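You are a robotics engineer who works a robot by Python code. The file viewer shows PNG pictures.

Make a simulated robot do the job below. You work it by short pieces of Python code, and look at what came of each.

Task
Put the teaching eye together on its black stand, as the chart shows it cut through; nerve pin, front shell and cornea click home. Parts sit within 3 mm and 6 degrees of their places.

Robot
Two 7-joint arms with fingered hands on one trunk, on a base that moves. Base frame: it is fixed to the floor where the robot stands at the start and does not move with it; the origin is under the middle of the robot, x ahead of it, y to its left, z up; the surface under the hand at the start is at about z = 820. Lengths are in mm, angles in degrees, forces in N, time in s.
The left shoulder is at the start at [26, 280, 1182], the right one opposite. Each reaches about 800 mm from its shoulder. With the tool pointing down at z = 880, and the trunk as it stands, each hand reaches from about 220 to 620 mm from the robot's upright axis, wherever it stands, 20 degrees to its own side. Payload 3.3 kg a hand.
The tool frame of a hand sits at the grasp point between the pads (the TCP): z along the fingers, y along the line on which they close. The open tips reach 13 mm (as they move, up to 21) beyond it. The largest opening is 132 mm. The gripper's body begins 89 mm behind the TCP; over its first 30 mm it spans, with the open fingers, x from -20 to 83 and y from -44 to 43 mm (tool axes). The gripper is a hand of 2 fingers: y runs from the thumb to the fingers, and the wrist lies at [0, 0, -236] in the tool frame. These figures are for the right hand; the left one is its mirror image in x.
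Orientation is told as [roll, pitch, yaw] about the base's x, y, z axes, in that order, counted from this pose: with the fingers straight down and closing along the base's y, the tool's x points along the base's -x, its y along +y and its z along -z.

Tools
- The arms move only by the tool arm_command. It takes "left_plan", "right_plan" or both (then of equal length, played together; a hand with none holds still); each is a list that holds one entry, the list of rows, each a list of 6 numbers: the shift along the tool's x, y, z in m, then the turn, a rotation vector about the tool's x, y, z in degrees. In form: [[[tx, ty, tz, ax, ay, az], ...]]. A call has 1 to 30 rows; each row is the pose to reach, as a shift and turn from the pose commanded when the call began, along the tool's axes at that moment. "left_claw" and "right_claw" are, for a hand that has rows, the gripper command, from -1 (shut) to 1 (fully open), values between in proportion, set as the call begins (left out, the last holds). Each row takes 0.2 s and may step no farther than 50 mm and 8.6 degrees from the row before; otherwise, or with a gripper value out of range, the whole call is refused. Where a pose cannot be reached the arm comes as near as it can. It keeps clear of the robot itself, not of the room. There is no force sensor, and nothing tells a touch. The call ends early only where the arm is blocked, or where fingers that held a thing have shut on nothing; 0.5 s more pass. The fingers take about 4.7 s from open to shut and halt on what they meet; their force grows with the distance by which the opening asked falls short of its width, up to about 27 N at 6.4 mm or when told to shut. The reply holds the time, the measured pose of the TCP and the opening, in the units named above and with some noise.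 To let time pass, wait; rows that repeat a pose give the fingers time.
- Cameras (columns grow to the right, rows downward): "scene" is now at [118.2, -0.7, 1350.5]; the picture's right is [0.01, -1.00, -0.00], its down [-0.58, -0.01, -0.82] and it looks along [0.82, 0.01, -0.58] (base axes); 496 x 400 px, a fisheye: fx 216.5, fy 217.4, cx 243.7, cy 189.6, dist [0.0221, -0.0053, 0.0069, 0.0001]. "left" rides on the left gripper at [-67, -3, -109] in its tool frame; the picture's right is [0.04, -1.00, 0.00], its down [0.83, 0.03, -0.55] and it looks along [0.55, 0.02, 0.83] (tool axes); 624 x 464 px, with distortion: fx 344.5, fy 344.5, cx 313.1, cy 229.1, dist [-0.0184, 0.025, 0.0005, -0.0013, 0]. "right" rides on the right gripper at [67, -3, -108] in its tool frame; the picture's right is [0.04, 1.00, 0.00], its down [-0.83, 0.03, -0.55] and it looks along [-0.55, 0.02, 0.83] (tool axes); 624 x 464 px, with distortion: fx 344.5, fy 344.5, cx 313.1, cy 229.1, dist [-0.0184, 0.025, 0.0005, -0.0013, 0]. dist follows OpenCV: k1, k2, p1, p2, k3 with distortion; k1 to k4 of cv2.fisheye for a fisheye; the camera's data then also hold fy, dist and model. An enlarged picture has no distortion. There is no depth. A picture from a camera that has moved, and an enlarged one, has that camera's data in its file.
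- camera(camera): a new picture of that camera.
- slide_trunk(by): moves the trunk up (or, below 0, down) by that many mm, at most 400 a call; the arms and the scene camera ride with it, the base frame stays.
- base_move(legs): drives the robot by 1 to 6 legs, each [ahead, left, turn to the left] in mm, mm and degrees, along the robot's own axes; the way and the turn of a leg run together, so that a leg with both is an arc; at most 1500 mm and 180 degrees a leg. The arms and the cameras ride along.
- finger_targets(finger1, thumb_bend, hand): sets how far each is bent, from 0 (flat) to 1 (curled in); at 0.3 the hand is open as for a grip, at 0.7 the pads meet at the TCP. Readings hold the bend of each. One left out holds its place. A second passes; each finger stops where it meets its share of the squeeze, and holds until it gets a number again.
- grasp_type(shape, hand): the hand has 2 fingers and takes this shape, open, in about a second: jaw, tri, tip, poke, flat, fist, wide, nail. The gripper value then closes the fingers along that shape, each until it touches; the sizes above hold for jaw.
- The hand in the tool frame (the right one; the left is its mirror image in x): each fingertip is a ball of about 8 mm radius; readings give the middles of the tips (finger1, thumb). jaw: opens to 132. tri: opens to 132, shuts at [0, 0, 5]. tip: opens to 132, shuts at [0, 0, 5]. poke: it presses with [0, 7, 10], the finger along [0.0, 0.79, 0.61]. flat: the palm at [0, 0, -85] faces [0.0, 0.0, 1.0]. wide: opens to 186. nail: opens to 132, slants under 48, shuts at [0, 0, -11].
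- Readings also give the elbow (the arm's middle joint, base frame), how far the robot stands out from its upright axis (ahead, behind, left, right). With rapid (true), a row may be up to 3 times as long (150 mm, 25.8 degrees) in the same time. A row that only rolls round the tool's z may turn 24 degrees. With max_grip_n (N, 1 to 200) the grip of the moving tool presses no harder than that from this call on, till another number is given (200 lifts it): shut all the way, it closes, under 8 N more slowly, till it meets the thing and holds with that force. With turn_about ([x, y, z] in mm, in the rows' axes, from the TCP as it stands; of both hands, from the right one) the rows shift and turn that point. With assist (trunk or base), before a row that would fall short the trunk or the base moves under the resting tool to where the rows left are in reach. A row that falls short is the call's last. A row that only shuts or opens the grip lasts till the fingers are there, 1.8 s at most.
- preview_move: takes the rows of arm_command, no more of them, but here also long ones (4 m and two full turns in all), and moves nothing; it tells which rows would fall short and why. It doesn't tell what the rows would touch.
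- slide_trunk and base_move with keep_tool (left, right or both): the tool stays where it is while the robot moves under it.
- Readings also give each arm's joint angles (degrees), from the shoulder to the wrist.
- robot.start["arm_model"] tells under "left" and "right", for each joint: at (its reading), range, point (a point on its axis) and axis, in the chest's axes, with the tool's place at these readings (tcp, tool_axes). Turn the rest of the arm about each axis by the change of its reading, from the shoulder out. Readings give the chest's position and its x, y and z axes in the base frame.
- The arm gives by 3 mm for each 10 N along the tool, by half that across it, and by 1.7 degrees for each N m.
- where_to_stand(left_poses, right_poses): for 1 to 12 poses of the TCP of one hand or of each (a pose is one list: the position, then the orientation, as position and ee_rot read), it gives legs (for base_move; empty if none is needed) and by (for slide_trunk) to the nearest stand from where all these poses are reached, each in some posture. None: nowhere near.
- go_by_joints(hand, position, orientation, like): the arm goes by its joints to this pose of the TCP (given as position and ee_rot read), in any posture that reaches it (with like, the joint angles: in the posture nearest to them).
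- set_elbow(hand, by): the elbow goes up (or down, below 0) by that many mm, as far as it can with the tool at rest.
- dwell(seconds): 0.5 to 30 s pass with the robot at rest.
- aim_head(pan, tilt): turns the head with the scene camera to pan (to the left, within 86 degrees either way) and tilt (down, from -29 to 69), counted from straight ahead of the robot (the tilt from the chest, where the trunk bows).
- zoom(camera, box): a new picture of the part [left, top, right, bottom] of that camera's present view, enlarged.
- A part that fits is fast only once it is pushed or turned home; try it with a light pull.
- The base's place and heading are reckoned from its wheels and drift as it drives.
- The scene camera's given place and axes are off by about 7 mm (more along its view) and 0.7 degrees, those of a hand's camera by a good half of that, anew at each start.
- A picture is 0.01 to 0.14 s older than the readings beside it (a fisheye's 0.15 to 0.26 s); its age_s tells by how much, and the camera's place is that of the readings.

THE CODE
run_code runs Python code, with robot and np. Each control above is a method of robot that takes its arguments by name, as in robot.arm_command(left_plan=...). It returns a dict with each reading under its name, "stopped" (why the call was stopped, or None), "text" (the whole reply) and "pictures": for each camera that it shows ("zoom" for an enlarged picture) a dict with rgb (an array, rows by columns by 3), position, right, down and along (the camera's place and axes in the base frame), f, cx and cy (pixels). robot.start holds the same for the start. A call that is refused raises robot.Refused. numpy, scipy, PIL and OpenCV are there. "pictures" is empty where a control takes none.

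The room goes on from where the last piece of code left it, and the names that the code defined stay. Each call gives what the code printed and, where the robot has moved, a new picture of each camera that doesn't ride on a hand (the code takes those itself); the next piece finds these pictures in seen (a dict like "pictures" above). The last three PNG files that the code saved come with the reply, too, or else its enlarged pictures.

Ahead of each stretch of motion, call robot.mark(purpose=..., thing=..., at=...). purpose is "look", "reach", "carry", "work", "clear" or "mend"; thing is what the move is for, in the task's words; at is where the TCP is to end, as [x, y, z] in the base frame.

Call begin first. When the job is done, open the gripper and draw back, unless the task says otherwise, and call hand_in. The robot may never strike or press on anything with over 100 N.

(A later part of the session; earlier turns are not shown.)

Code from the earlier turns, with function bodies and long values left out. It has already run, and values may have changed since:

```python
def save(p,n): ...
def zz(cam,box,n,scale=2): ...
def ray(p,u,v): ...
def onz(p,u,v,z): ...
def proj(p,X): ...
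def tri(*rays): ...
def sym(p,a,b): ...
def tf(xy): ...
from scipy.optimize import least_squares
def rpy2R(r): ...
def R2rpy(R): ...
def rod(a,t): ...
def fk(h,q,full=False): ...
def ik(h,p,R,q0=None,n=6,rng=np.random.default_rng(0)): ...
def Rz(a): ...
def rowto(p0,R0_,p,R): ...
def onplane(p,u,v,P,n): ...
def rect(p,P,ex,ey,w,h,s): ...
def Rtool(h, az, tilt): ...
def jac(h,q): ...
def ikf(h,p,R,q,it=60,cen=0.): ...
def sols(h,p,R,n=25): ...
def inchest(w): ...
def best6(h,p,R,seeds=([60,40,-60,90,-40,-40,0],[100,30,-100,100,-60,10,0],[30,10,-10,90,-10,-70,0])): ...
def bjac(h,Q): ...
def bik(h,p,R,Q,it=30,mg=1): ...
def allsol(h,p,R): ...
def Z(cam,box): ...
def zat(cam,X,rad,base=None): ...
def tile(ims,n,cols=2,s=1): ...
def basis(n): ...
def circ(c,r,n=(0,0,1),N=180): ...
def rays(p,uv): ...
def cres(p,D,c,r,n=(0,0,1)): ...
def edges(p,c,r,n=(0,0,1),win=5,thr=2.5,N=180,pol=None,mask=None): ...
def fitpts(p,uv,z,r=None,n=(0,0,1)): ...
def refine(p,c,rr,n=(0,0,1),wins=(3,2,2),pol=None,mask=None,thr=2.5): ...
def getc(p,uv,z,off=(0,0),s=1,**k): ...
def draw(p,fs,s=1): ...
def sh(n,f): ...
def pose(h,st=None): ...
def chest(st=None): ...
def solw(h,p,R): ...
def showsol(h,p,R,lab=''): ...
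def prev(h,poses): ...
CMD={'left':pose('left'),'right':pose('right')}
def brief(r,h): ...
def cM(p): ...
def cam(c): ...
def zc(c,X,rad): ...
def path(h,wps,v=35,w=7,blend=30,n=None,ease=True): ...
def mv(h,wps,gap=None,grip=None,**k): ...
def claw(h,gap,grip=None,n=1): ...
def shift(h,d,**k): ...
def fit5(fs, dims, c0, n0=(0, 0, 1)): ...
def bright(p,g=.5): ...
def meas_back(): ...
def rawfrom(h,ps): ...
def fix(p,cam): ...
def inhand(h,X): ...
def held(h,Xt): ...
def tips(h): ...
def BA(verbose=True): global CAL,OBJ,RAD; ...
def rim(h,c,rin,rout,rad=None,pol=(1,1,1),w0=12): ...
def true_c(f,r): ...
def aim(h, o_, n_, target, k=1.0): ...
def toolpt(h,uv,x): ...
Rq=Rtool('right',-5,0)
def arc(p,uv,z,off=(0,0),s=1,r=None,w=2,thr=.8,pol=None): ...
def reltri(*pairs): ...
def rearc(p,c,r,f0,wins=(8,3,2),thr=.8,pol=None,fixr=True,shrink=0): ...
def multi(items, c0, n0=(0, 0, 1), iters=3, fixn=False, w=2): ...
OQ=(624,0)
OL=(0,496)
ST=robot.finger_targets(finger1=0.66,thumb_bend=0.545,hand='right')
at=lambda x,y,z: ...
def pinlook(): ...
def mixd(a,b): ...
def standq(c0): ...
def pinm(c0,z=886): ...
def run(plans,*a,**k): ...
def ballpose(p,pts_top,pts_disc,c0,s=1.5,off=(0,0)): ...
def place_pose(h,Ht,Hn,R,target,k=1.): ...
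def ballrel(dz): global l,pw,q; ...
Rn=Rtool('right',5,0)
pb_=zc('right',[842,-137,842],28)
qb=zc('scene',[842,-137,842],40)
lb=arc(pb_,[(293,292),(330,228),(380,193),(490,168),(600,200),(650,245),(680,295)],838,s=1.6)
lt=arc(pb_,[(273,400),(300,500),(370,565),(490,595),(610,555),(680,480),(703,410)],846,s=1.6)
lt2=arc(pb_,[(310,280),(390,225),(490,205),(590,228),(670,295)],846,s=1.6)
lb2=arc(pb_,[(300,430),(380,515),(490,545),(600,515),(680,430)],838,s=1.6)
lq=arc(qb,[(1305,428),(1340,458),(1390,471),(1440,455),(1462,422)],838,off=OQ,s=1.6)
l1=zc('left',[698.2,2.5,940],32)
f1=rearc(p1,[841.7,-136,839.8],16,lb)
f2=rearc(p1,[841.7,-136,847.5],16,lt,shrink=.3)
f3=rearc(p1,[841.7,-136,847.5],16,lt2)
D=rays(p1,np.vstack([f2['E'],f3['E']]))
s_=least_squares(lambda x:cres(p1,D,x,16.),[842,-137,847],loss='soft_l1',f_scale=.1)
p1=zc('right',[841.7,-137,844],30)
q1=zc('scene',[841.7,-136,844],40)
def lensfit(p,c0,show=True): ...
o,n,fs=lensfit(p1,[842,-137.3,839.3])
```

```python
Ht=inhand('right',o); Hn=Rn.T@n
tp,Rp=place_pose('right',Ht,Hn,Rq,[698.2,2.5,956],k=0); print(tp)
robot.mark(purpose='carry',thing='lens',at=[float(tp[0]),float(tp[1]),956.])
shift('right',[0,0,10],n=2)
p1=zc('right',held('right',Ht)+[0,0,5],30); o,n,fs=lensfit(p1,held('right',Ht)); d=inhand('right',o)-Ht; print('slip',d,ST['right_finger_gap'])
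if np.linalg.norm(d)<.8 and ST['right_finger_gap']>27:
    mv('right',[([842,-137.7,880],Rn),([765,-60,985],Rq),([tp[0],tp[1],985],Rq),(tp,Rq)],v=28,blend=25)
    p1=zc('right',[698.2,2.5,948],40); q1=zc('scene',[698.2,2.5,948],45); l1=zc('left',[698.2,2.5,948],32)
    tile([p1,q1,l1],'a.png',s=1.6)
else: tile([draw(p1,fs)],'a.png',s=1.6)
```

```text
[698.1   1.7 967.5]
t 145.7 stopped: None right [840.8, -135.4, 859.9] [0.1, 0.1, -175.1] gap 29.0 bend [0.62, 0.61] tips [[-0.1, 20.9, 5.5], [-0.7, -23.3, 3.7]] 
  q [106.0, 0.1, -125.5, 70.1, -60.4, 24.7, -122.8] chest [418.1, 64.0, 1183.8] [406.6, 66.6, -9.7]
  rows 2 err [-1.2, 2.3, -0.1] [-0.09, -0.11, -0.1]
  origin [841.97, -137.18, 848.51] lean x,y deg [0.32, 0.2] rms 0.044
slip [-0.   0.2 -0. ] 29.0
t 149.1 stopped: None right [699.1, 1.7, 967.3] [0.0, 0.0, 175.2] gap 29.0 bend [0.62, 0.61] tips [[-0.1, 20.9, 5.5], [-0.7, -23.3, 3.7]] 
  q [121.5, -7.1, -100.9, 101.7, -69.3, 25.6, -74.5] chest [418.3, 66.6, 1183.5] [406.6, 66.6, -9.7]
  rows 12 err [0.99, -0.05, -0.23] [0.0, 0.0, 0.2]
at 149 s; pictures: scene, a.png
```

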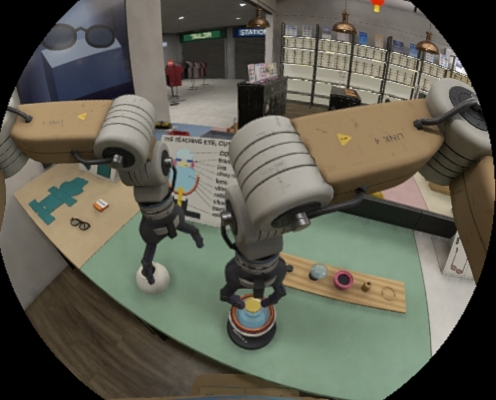

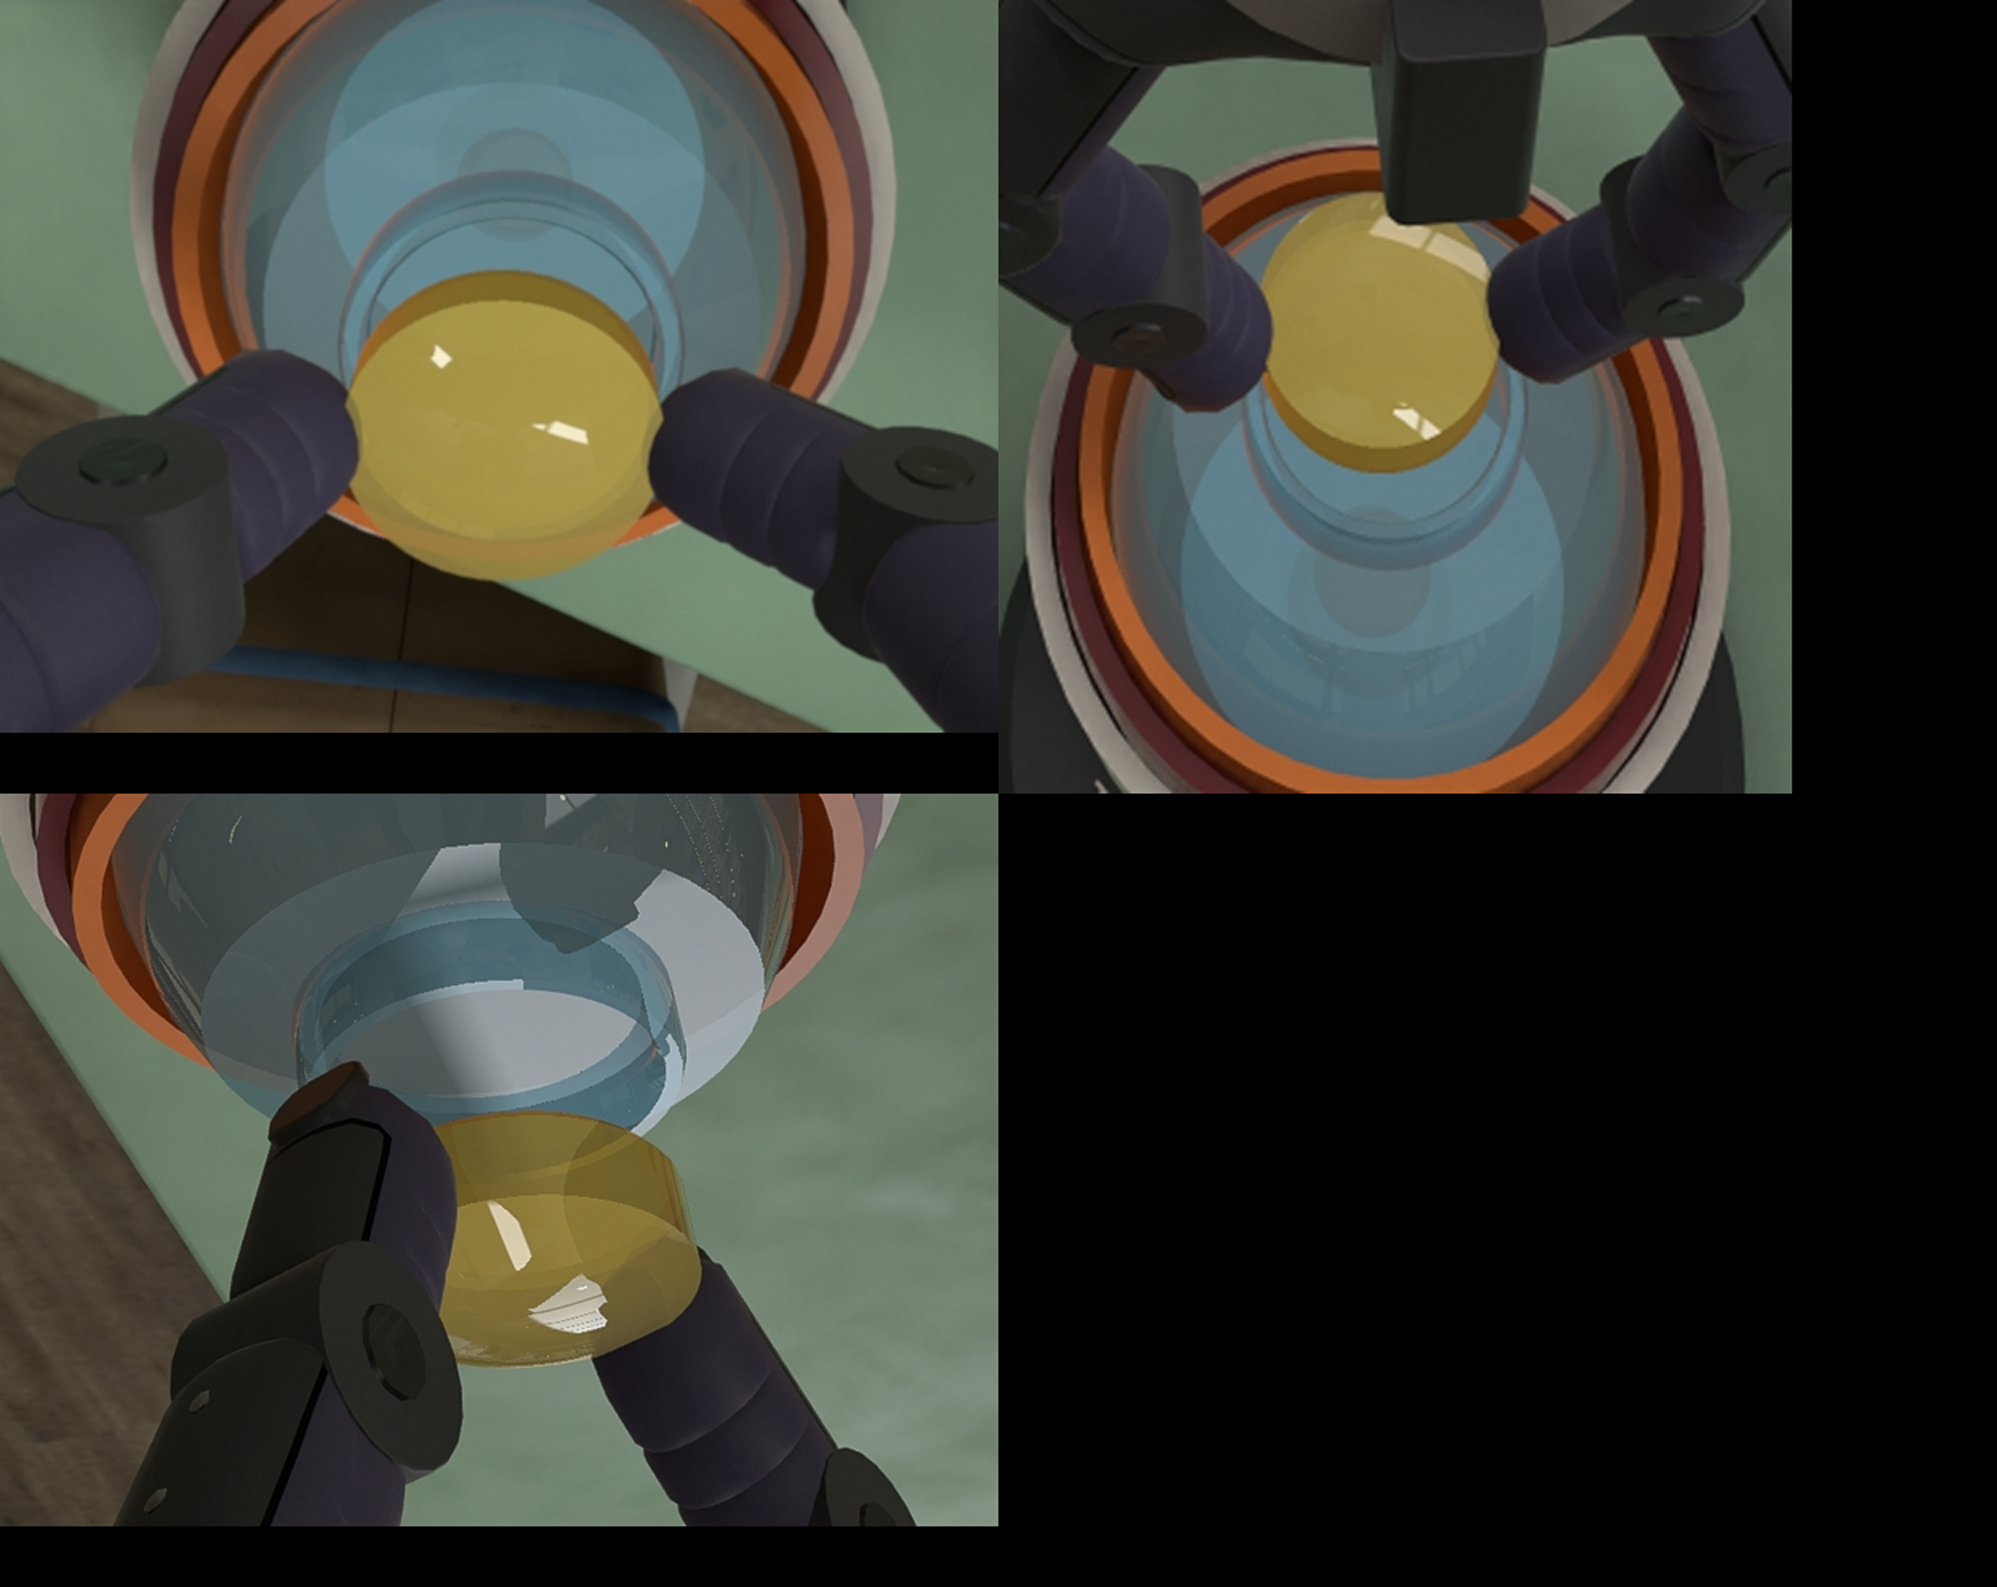

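```python
ZF=936.5
fl_h=arc(p1,[(265,310),(290,210),(370,120),(515,82),(660,125),(740,215),(763,310)],ZF,s=1.6,r=28.9,thr=.5,w=3); sh('flat h',fl_h)
fl_q=arc(q1,[(1175,440),(1210,550),(1290,628),(1395,652),(1500,622),(1580,545),(1615,440)],ZF,off=OQ,s=1.6,r=28.9,thr=.5,w=3); sh('flat q',fl_q)
fl_l=arc(l1,[(205,1030),(225,960),(320,885),(490,843),(660,868),(745,930),(763,990),(740,1050),(690,1095)],ZF,off=OL,s=1.6,r=28.9); sh('flat l',fl_l)
o,n,fs=lensfit(p1,held('right',Ht)); sh('lens h',fs[0]); print(inhand('right',o))
ln_q=arc(q1,[(1275,410),(1320,457),(1385,473),(1450,450),(1492,400)],956,off=OQ,s=1.6,r=16); sh('lens q',ln_q)
ln_l=arc(l1,[(440,1128),(490,1114),(540,1111),(600,1120),(650,1141),(675,1165)],956,off=OL,s=1.6,r=16); sh('lens l',ln_l)
reltri((fs[0],fl_h),(ln_q,fl_q)); reltri((fs[0],fl_h),(ln_q,fl_q),(ln_l,fl_l))
tile([draw(p1,fs+[fl_h]),draw(q1,[fl_q,ln_q]),draw(l1,[fl_l,ln_l])],'a.png',s=1.6)
```

```text
flat h [697.9, 1.73, 936.5] r 28.91 n 84 rms 0.05
flat q [697.63, 2.54, 936.5] r 28.88 n 81 rms 0.06
flat l [699.89, 2.96, 936.5] r 28.62 n 88 rms 0.13
  origin [697.88, 2.37, 955.66] lean x,y deg [0.94, -0.21] rms 0.062
lens h [698.09, 2.31, 956.0] r 16.00 n 56 rms 0.03
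[-0.3 -0.6 11.9]
lens q [698.0, 3.82, 956.0] r 16.00 n 61 rms 0.02
lens l [700.2, 3.76, 956.0] r 15.99 n 48 rms 0.11
  rel [0.29, 0.93, 19.56] miss [0.36, 0.36]
  rel [0.32, 0.91, 19.55] miss [0.34, 0.37, 0.06]
at 149 s; pictures: a.png
```

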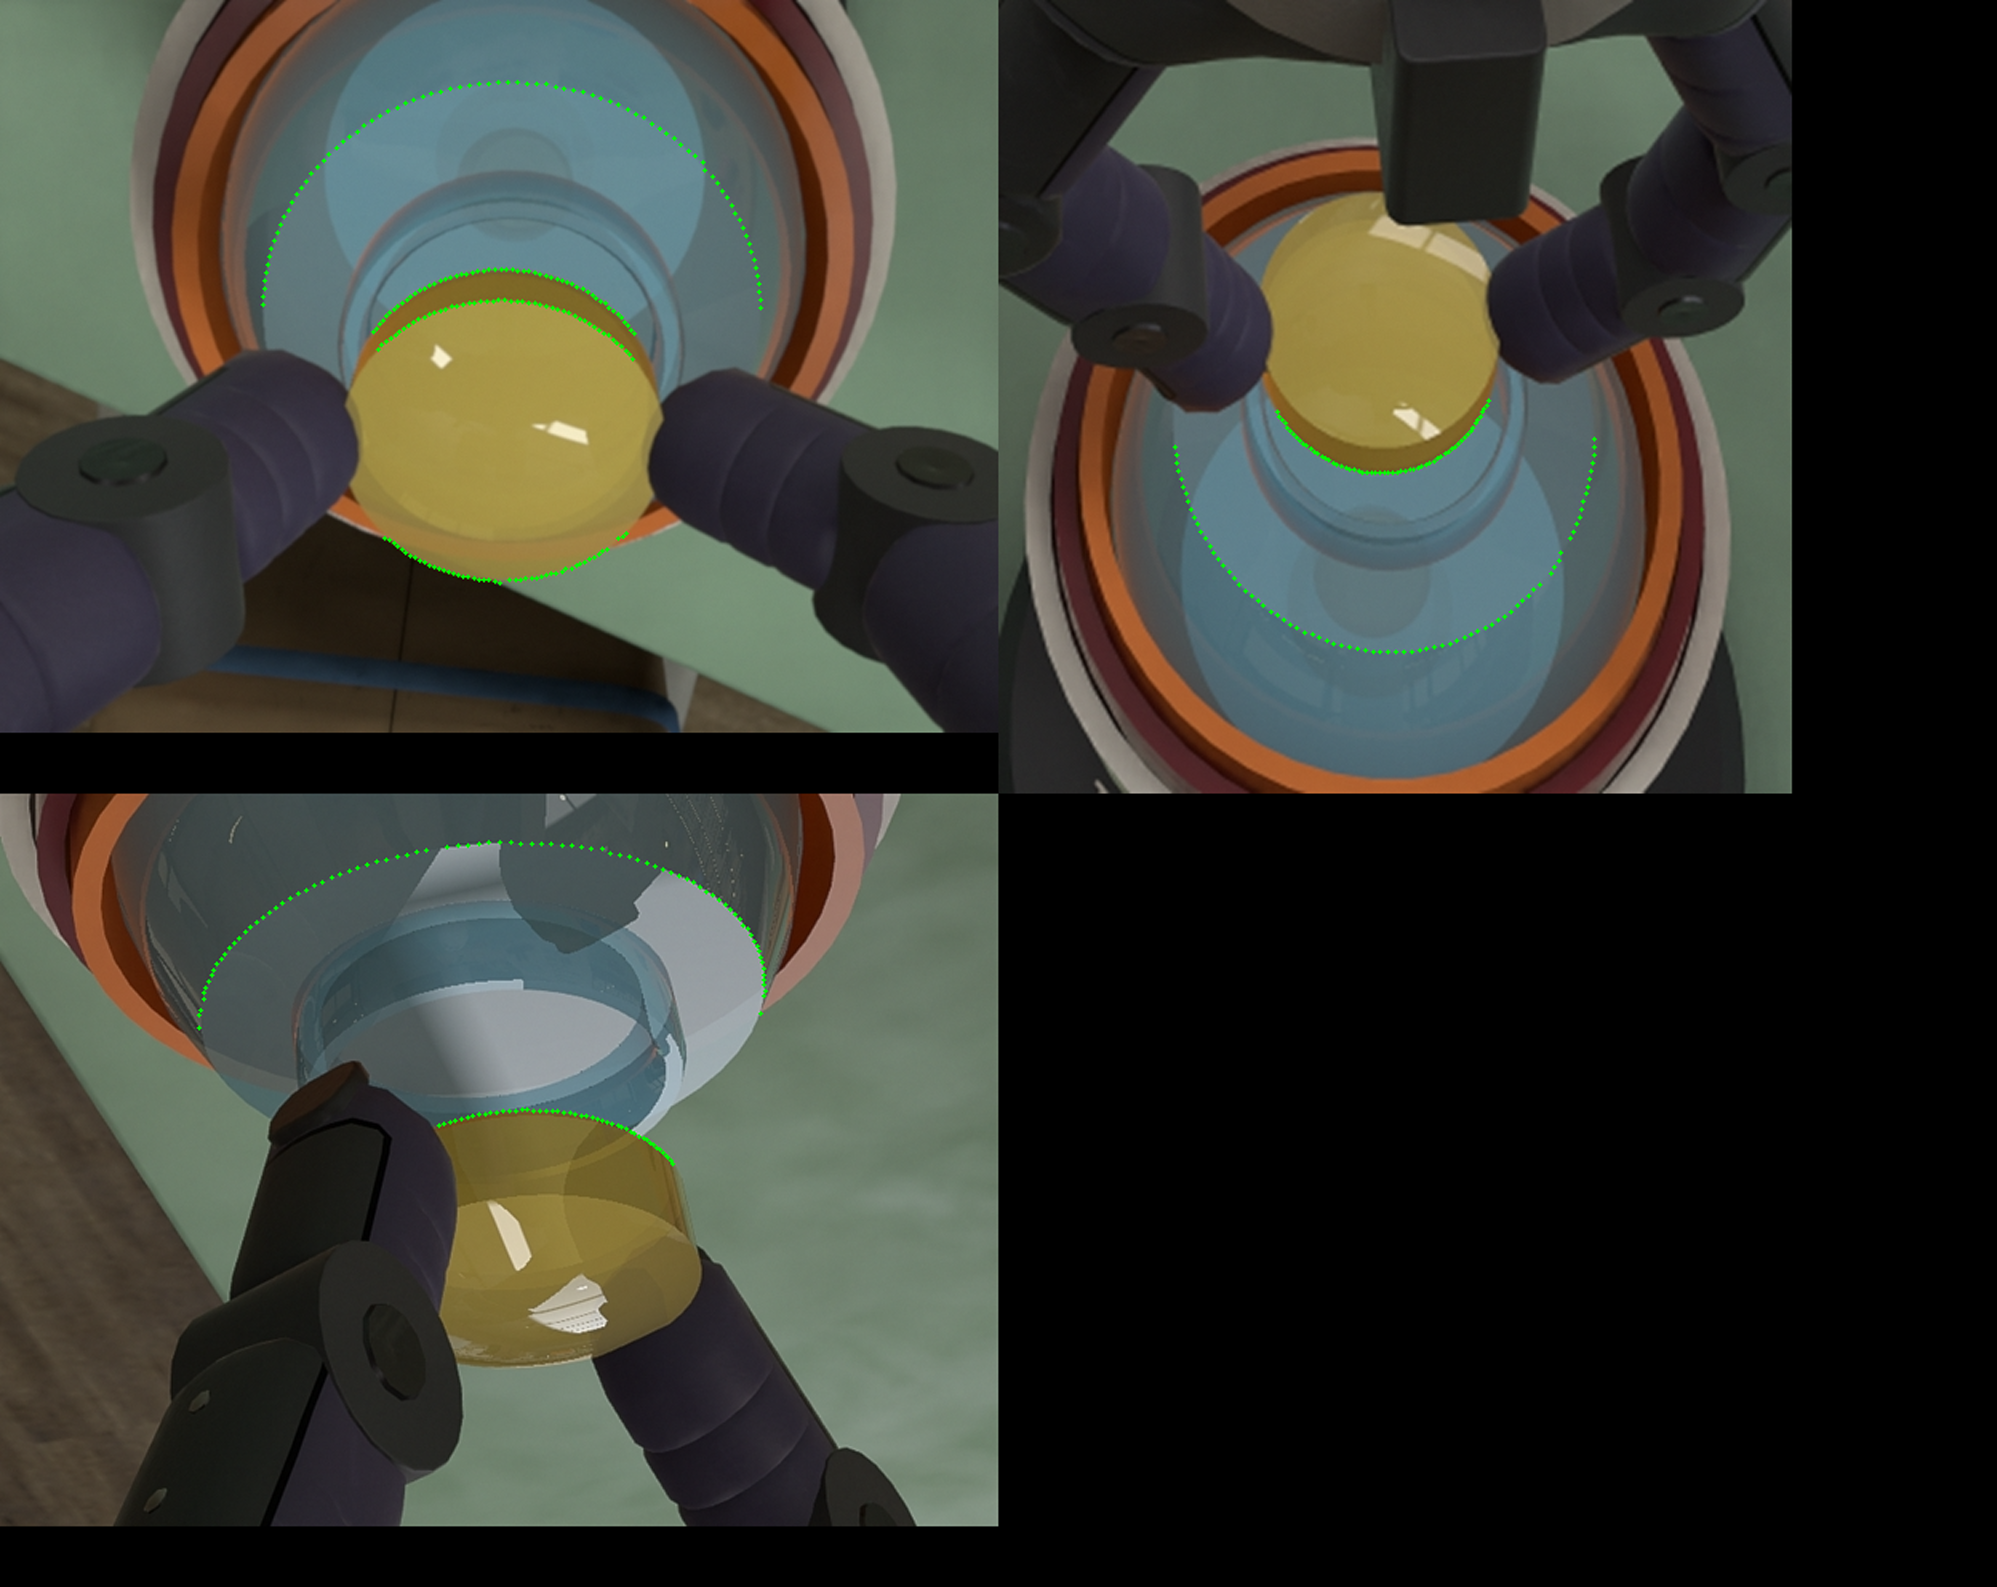

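```python
shift('right',[-.3,-.9,-10.6],n=3)
def lensrel(z):
    p1=zc('right',[698.2,2.5,942],40); q1=zc('scene',[698.2,2.5,942],45); l1=zc('left',[698.2,2.5,942],32)
    F=[rearc(p,f['c'],28.9,f,wins=(10,4,2),thr=.5) for p,f in ((p1,fl_h),(q1,fl_q),(l1,fl_l))]
    o,n,fs=lensfit(p1,held('right',Ht))
    a=rearc(q1,np.r_[F[1]['c'][:2],z],16,ln_q,pol=(-1,-.3,2)); b=rearc(l1,np.r_[F[2]['c'][:2],z],16,ln_l,pol=(-1,-.3,2))
    for k,f in enumerate(F+[fs[0],a,b]): sh(k,f)
    X=reltri((fs[0],F[0]),(a,F[1]),(b,F[2]))
    tile([draw(p1,fs+[F[0]]),draw(q1,[F[1],a]),draw(l1,[F[2],b])],'a.png',s=1.6); return X
X=lensrel(945.4)
```

```text
t 150.1 stopped: None right [697.9, 1.2, 957.1] [0.0, 0.0, 175.2] gap 29.0 bend [0.62, 0.61] tips [[-0.1, 20.9, 5.5], [-0.7, -23.3, 3.7]] 
  q [120.1, -7.2, -101.8, 102.1, -68.7, 24.0, -74.2] chest [418.4, 66.6, 1183.5] [406.6, 66.6, -9.7]
  rows 3 err [0.09, 0.35, 0.17] [0.0, 0.0, 0.2]
  origin [697.48, 1.42, 944.88] lean x,y deg [1.06, 0.22] rms 0.057
0 [697.33, 1.93, 936.5] r 28.90 n 82 rms 0.06
1 [697.65, 2.59, 936.5] r 28.90 n 80 rms 0.06
2 [699.71, 2.69, 936.5] r 28.90 n 79 rms 0.10
3 [697.76, 1.44, 945.4] r 16.00 n 56 rms 0.03
4 [698.57, 2.0, 945.4] r 16.00 n 61 rms 0.01
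5 [700.42, 2.8, 945.4] r 16.00 n 48 rms 0.10
  rel [0.61, -0.4, 8.91] miss [0.18, 0.34, 0.35]
at 150 s; pictures: scene, a.png
```

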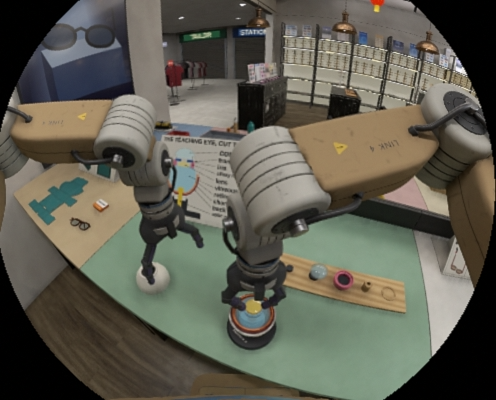

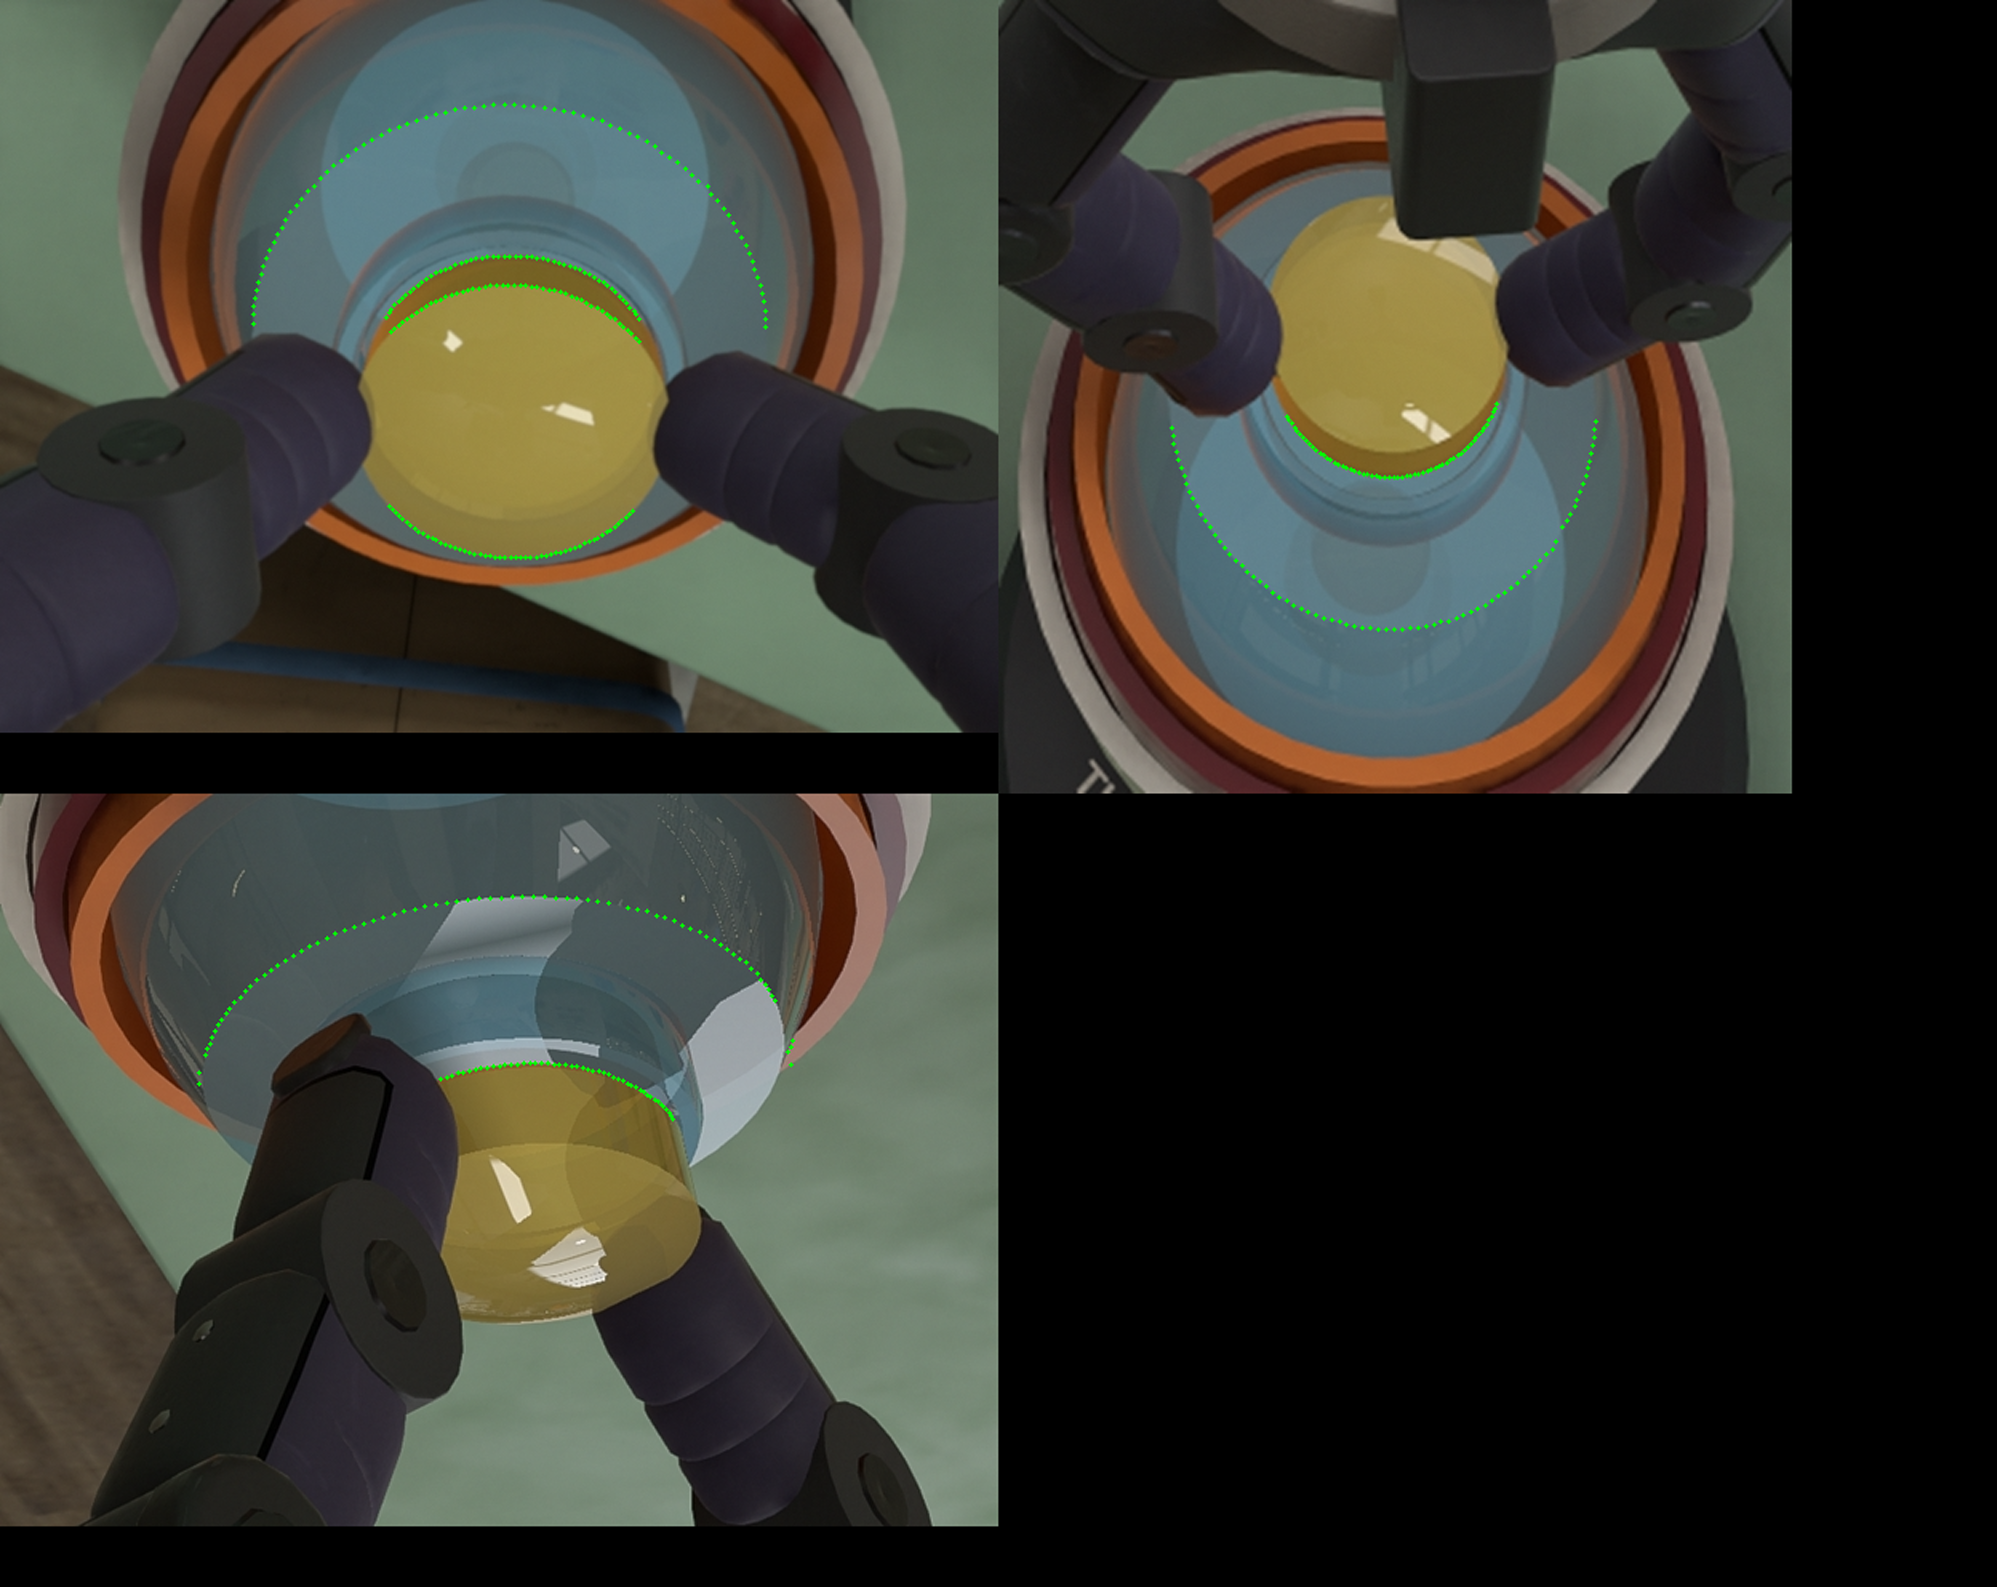

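```python
shift('right',[-.55,.4,-.8],n=1)
X=lensrel(944.6)
if np.hypot(*X[:2])<.55:
    robot.mark(purpose='clear',thing='lens',at=[float(x) for x in CMD['right'][0]])
    claw('right',40)
    p1=zc('right',[698.2,2.5,942],40); q1=zc('scene',[698.2,2.5,942],45); l1=zc('left',[698.2,2.5,942],32)
    tile([p1,q1,l1],'a.png',s=1.6)
```

```text
t 150.5 stopped: None right [698.2, 0.7, 956.3] [0.0, 0.1, 175.2] gap 29.0 bend [0.62, 0.61] tips [[-0.1, 20.9, 5.5], [-0.7, -23.3, 3.7]] 
  q [120.0, -7.2, -101.7, 102.4, -68.7, 23.8, -74.0] chest [418.3, 66.6, 1183.5] [406.6, 66.6, -9.7]
  rows 1 err [0.94, -0.55, 0.17] [-0.01, -0.1, 0.2]
  origin [697.72, 1.67, 946.3] lean x,y deg [1.83, 0.56] rms 0.248
0 [697.71, 2.61, 936.5] r 28.90 n 82 rms 0.06
1 [697.71, 2.61, 936.5] r 28.90 n 80 rms 0.06
2 [699.78, 2.71, 936.5] r 28.90 n 78 rms 0.10
3 [697.22, 1.83, 944.6] r 16.00 n 56 rms 0.02
4 [698.93, 1.75, 944.6] r 16.00 n 61 rms 0.02
5 [699.07, 1.63, 944.6] r 16.00 n 48 rms 0.08
  rel [0.31, -0.57, 9.08] miss [0.34, 0.48, 0.54]
at 151 s; pictures: scene, a.png
```

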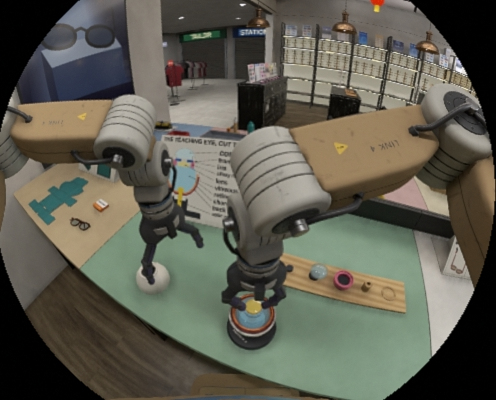

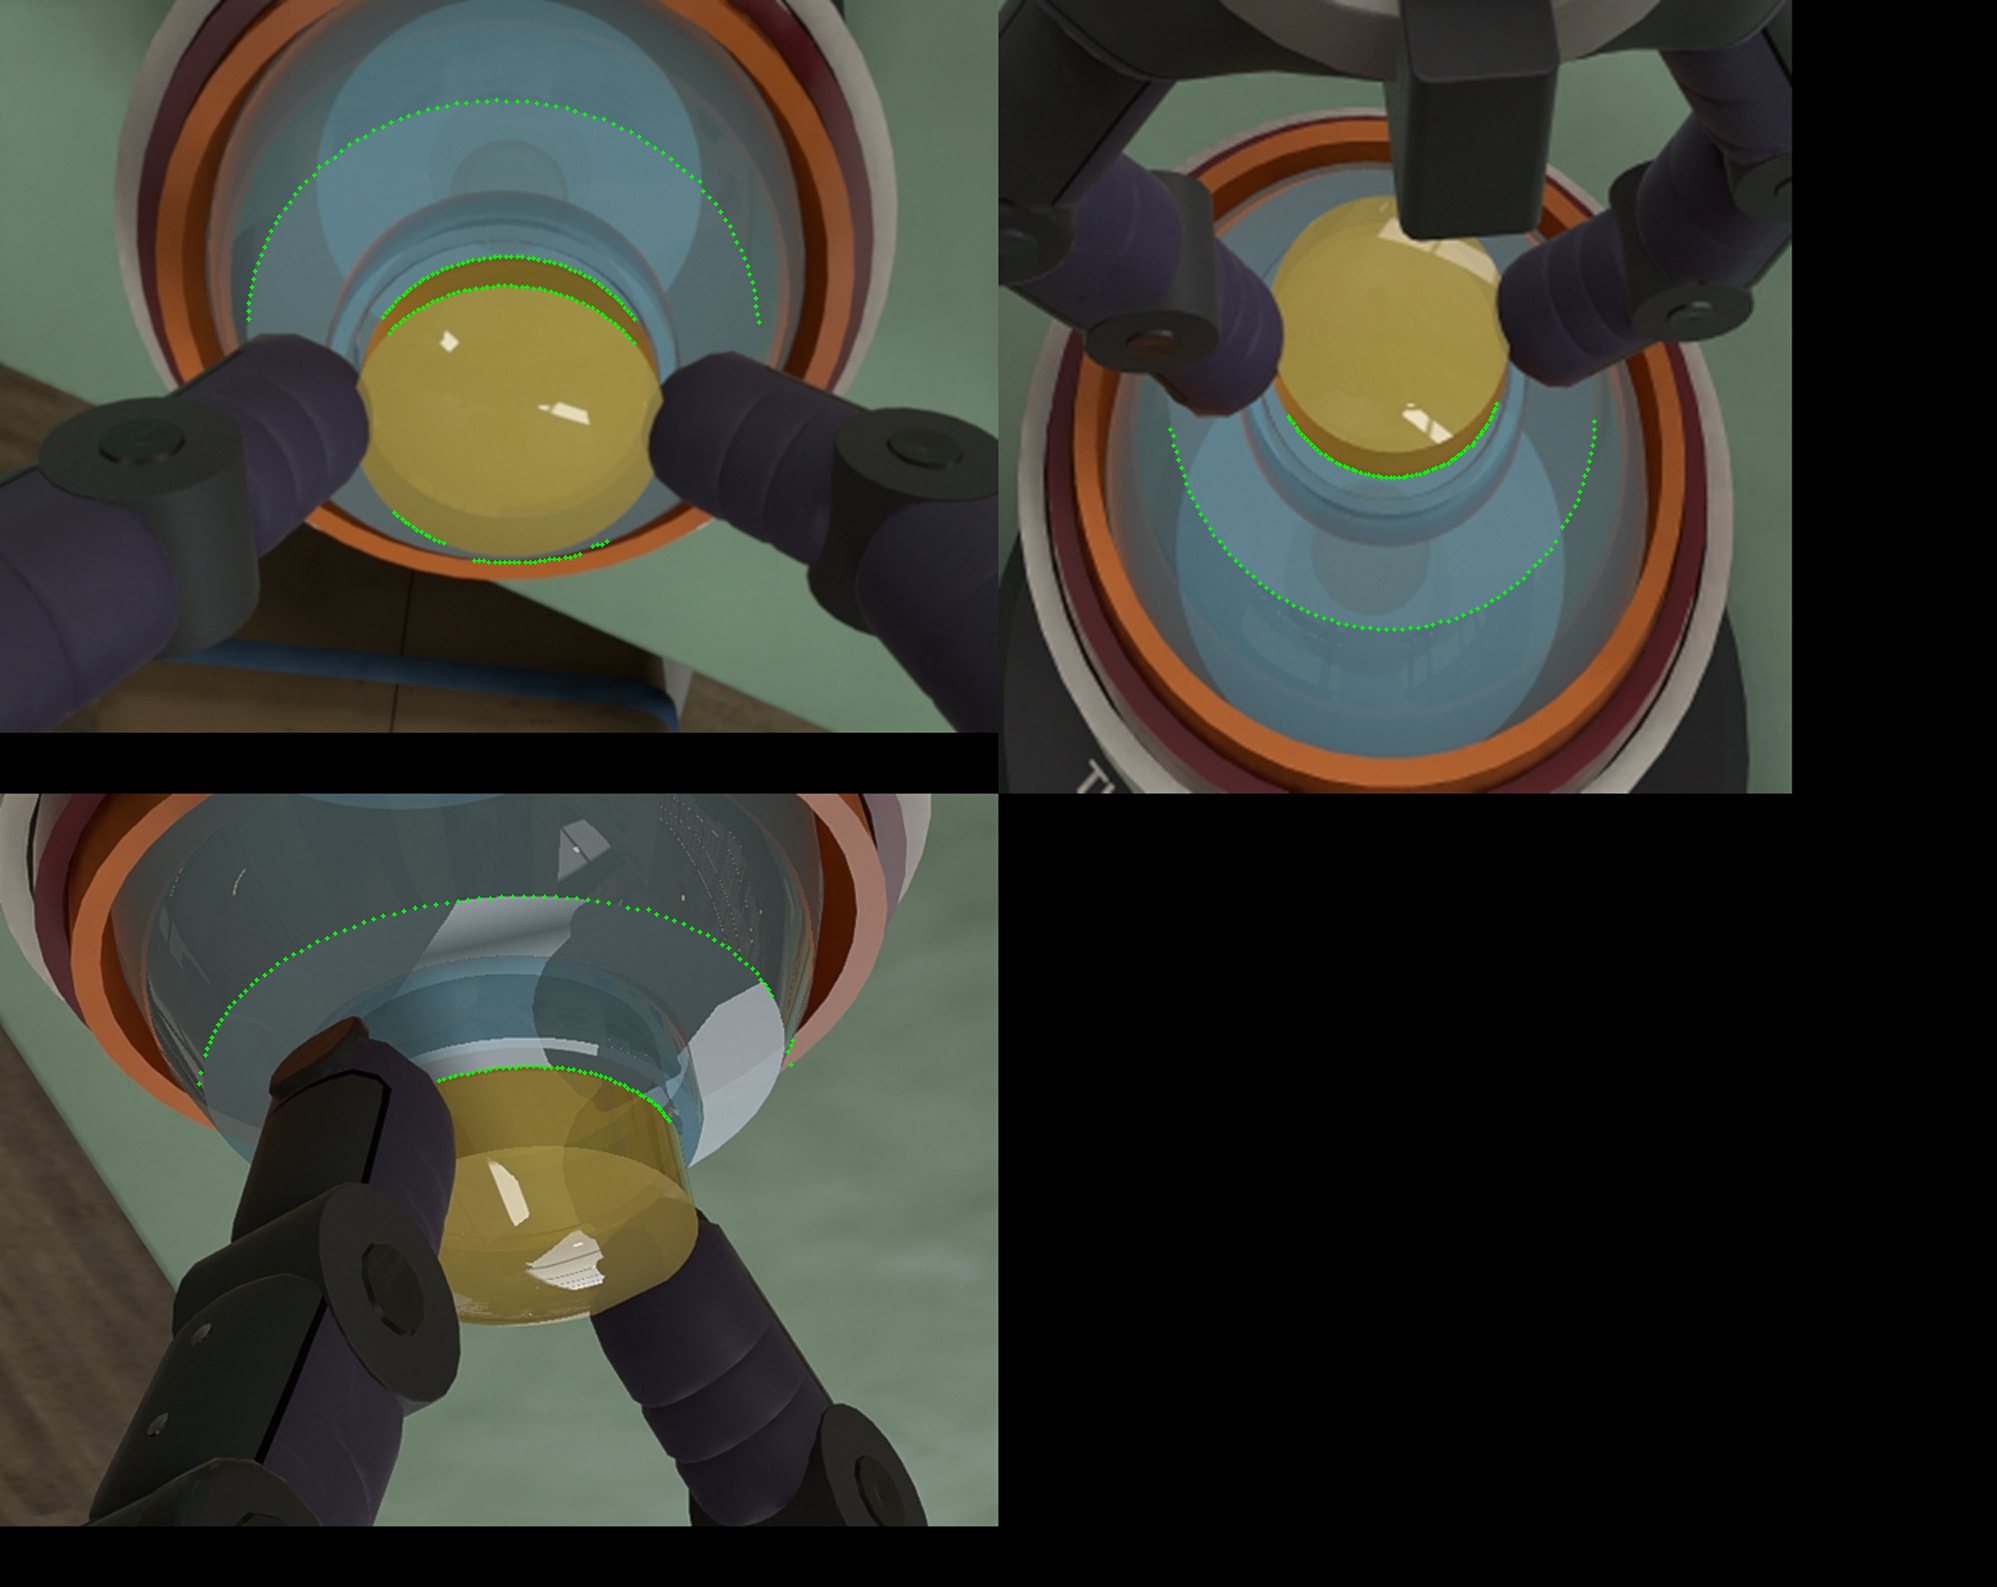

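```python
X=lensrel(944.8)
```

```text
origin [697.72, 1.68, 946.29] lean x,y deg [1.85, 0.49] rms 0.249
0 [697.71, 2.6, 936.5] r 28.90 n 82 rms 0.06
1 [697.71, 2.6, 936.5] r 28.90 n 80 rms 0.06
2 [699.78, 2.71, 936.5] r 28.90 n 78 rms 0.10
3 [697.22, 1.83, 944.6] r 16.00 n 56 rms 0.02
4 [698.85, 1.78, 944.8] r 16.00 n 61 rms 0.02
5 [699.28, 1.89, 944.8] r 16.00 n 48 rms 0.08
  rel [0.31, -0.56, 9.09] miss [0.34, 0.48, 0.55]
at 151 s; pictures: a.png
```

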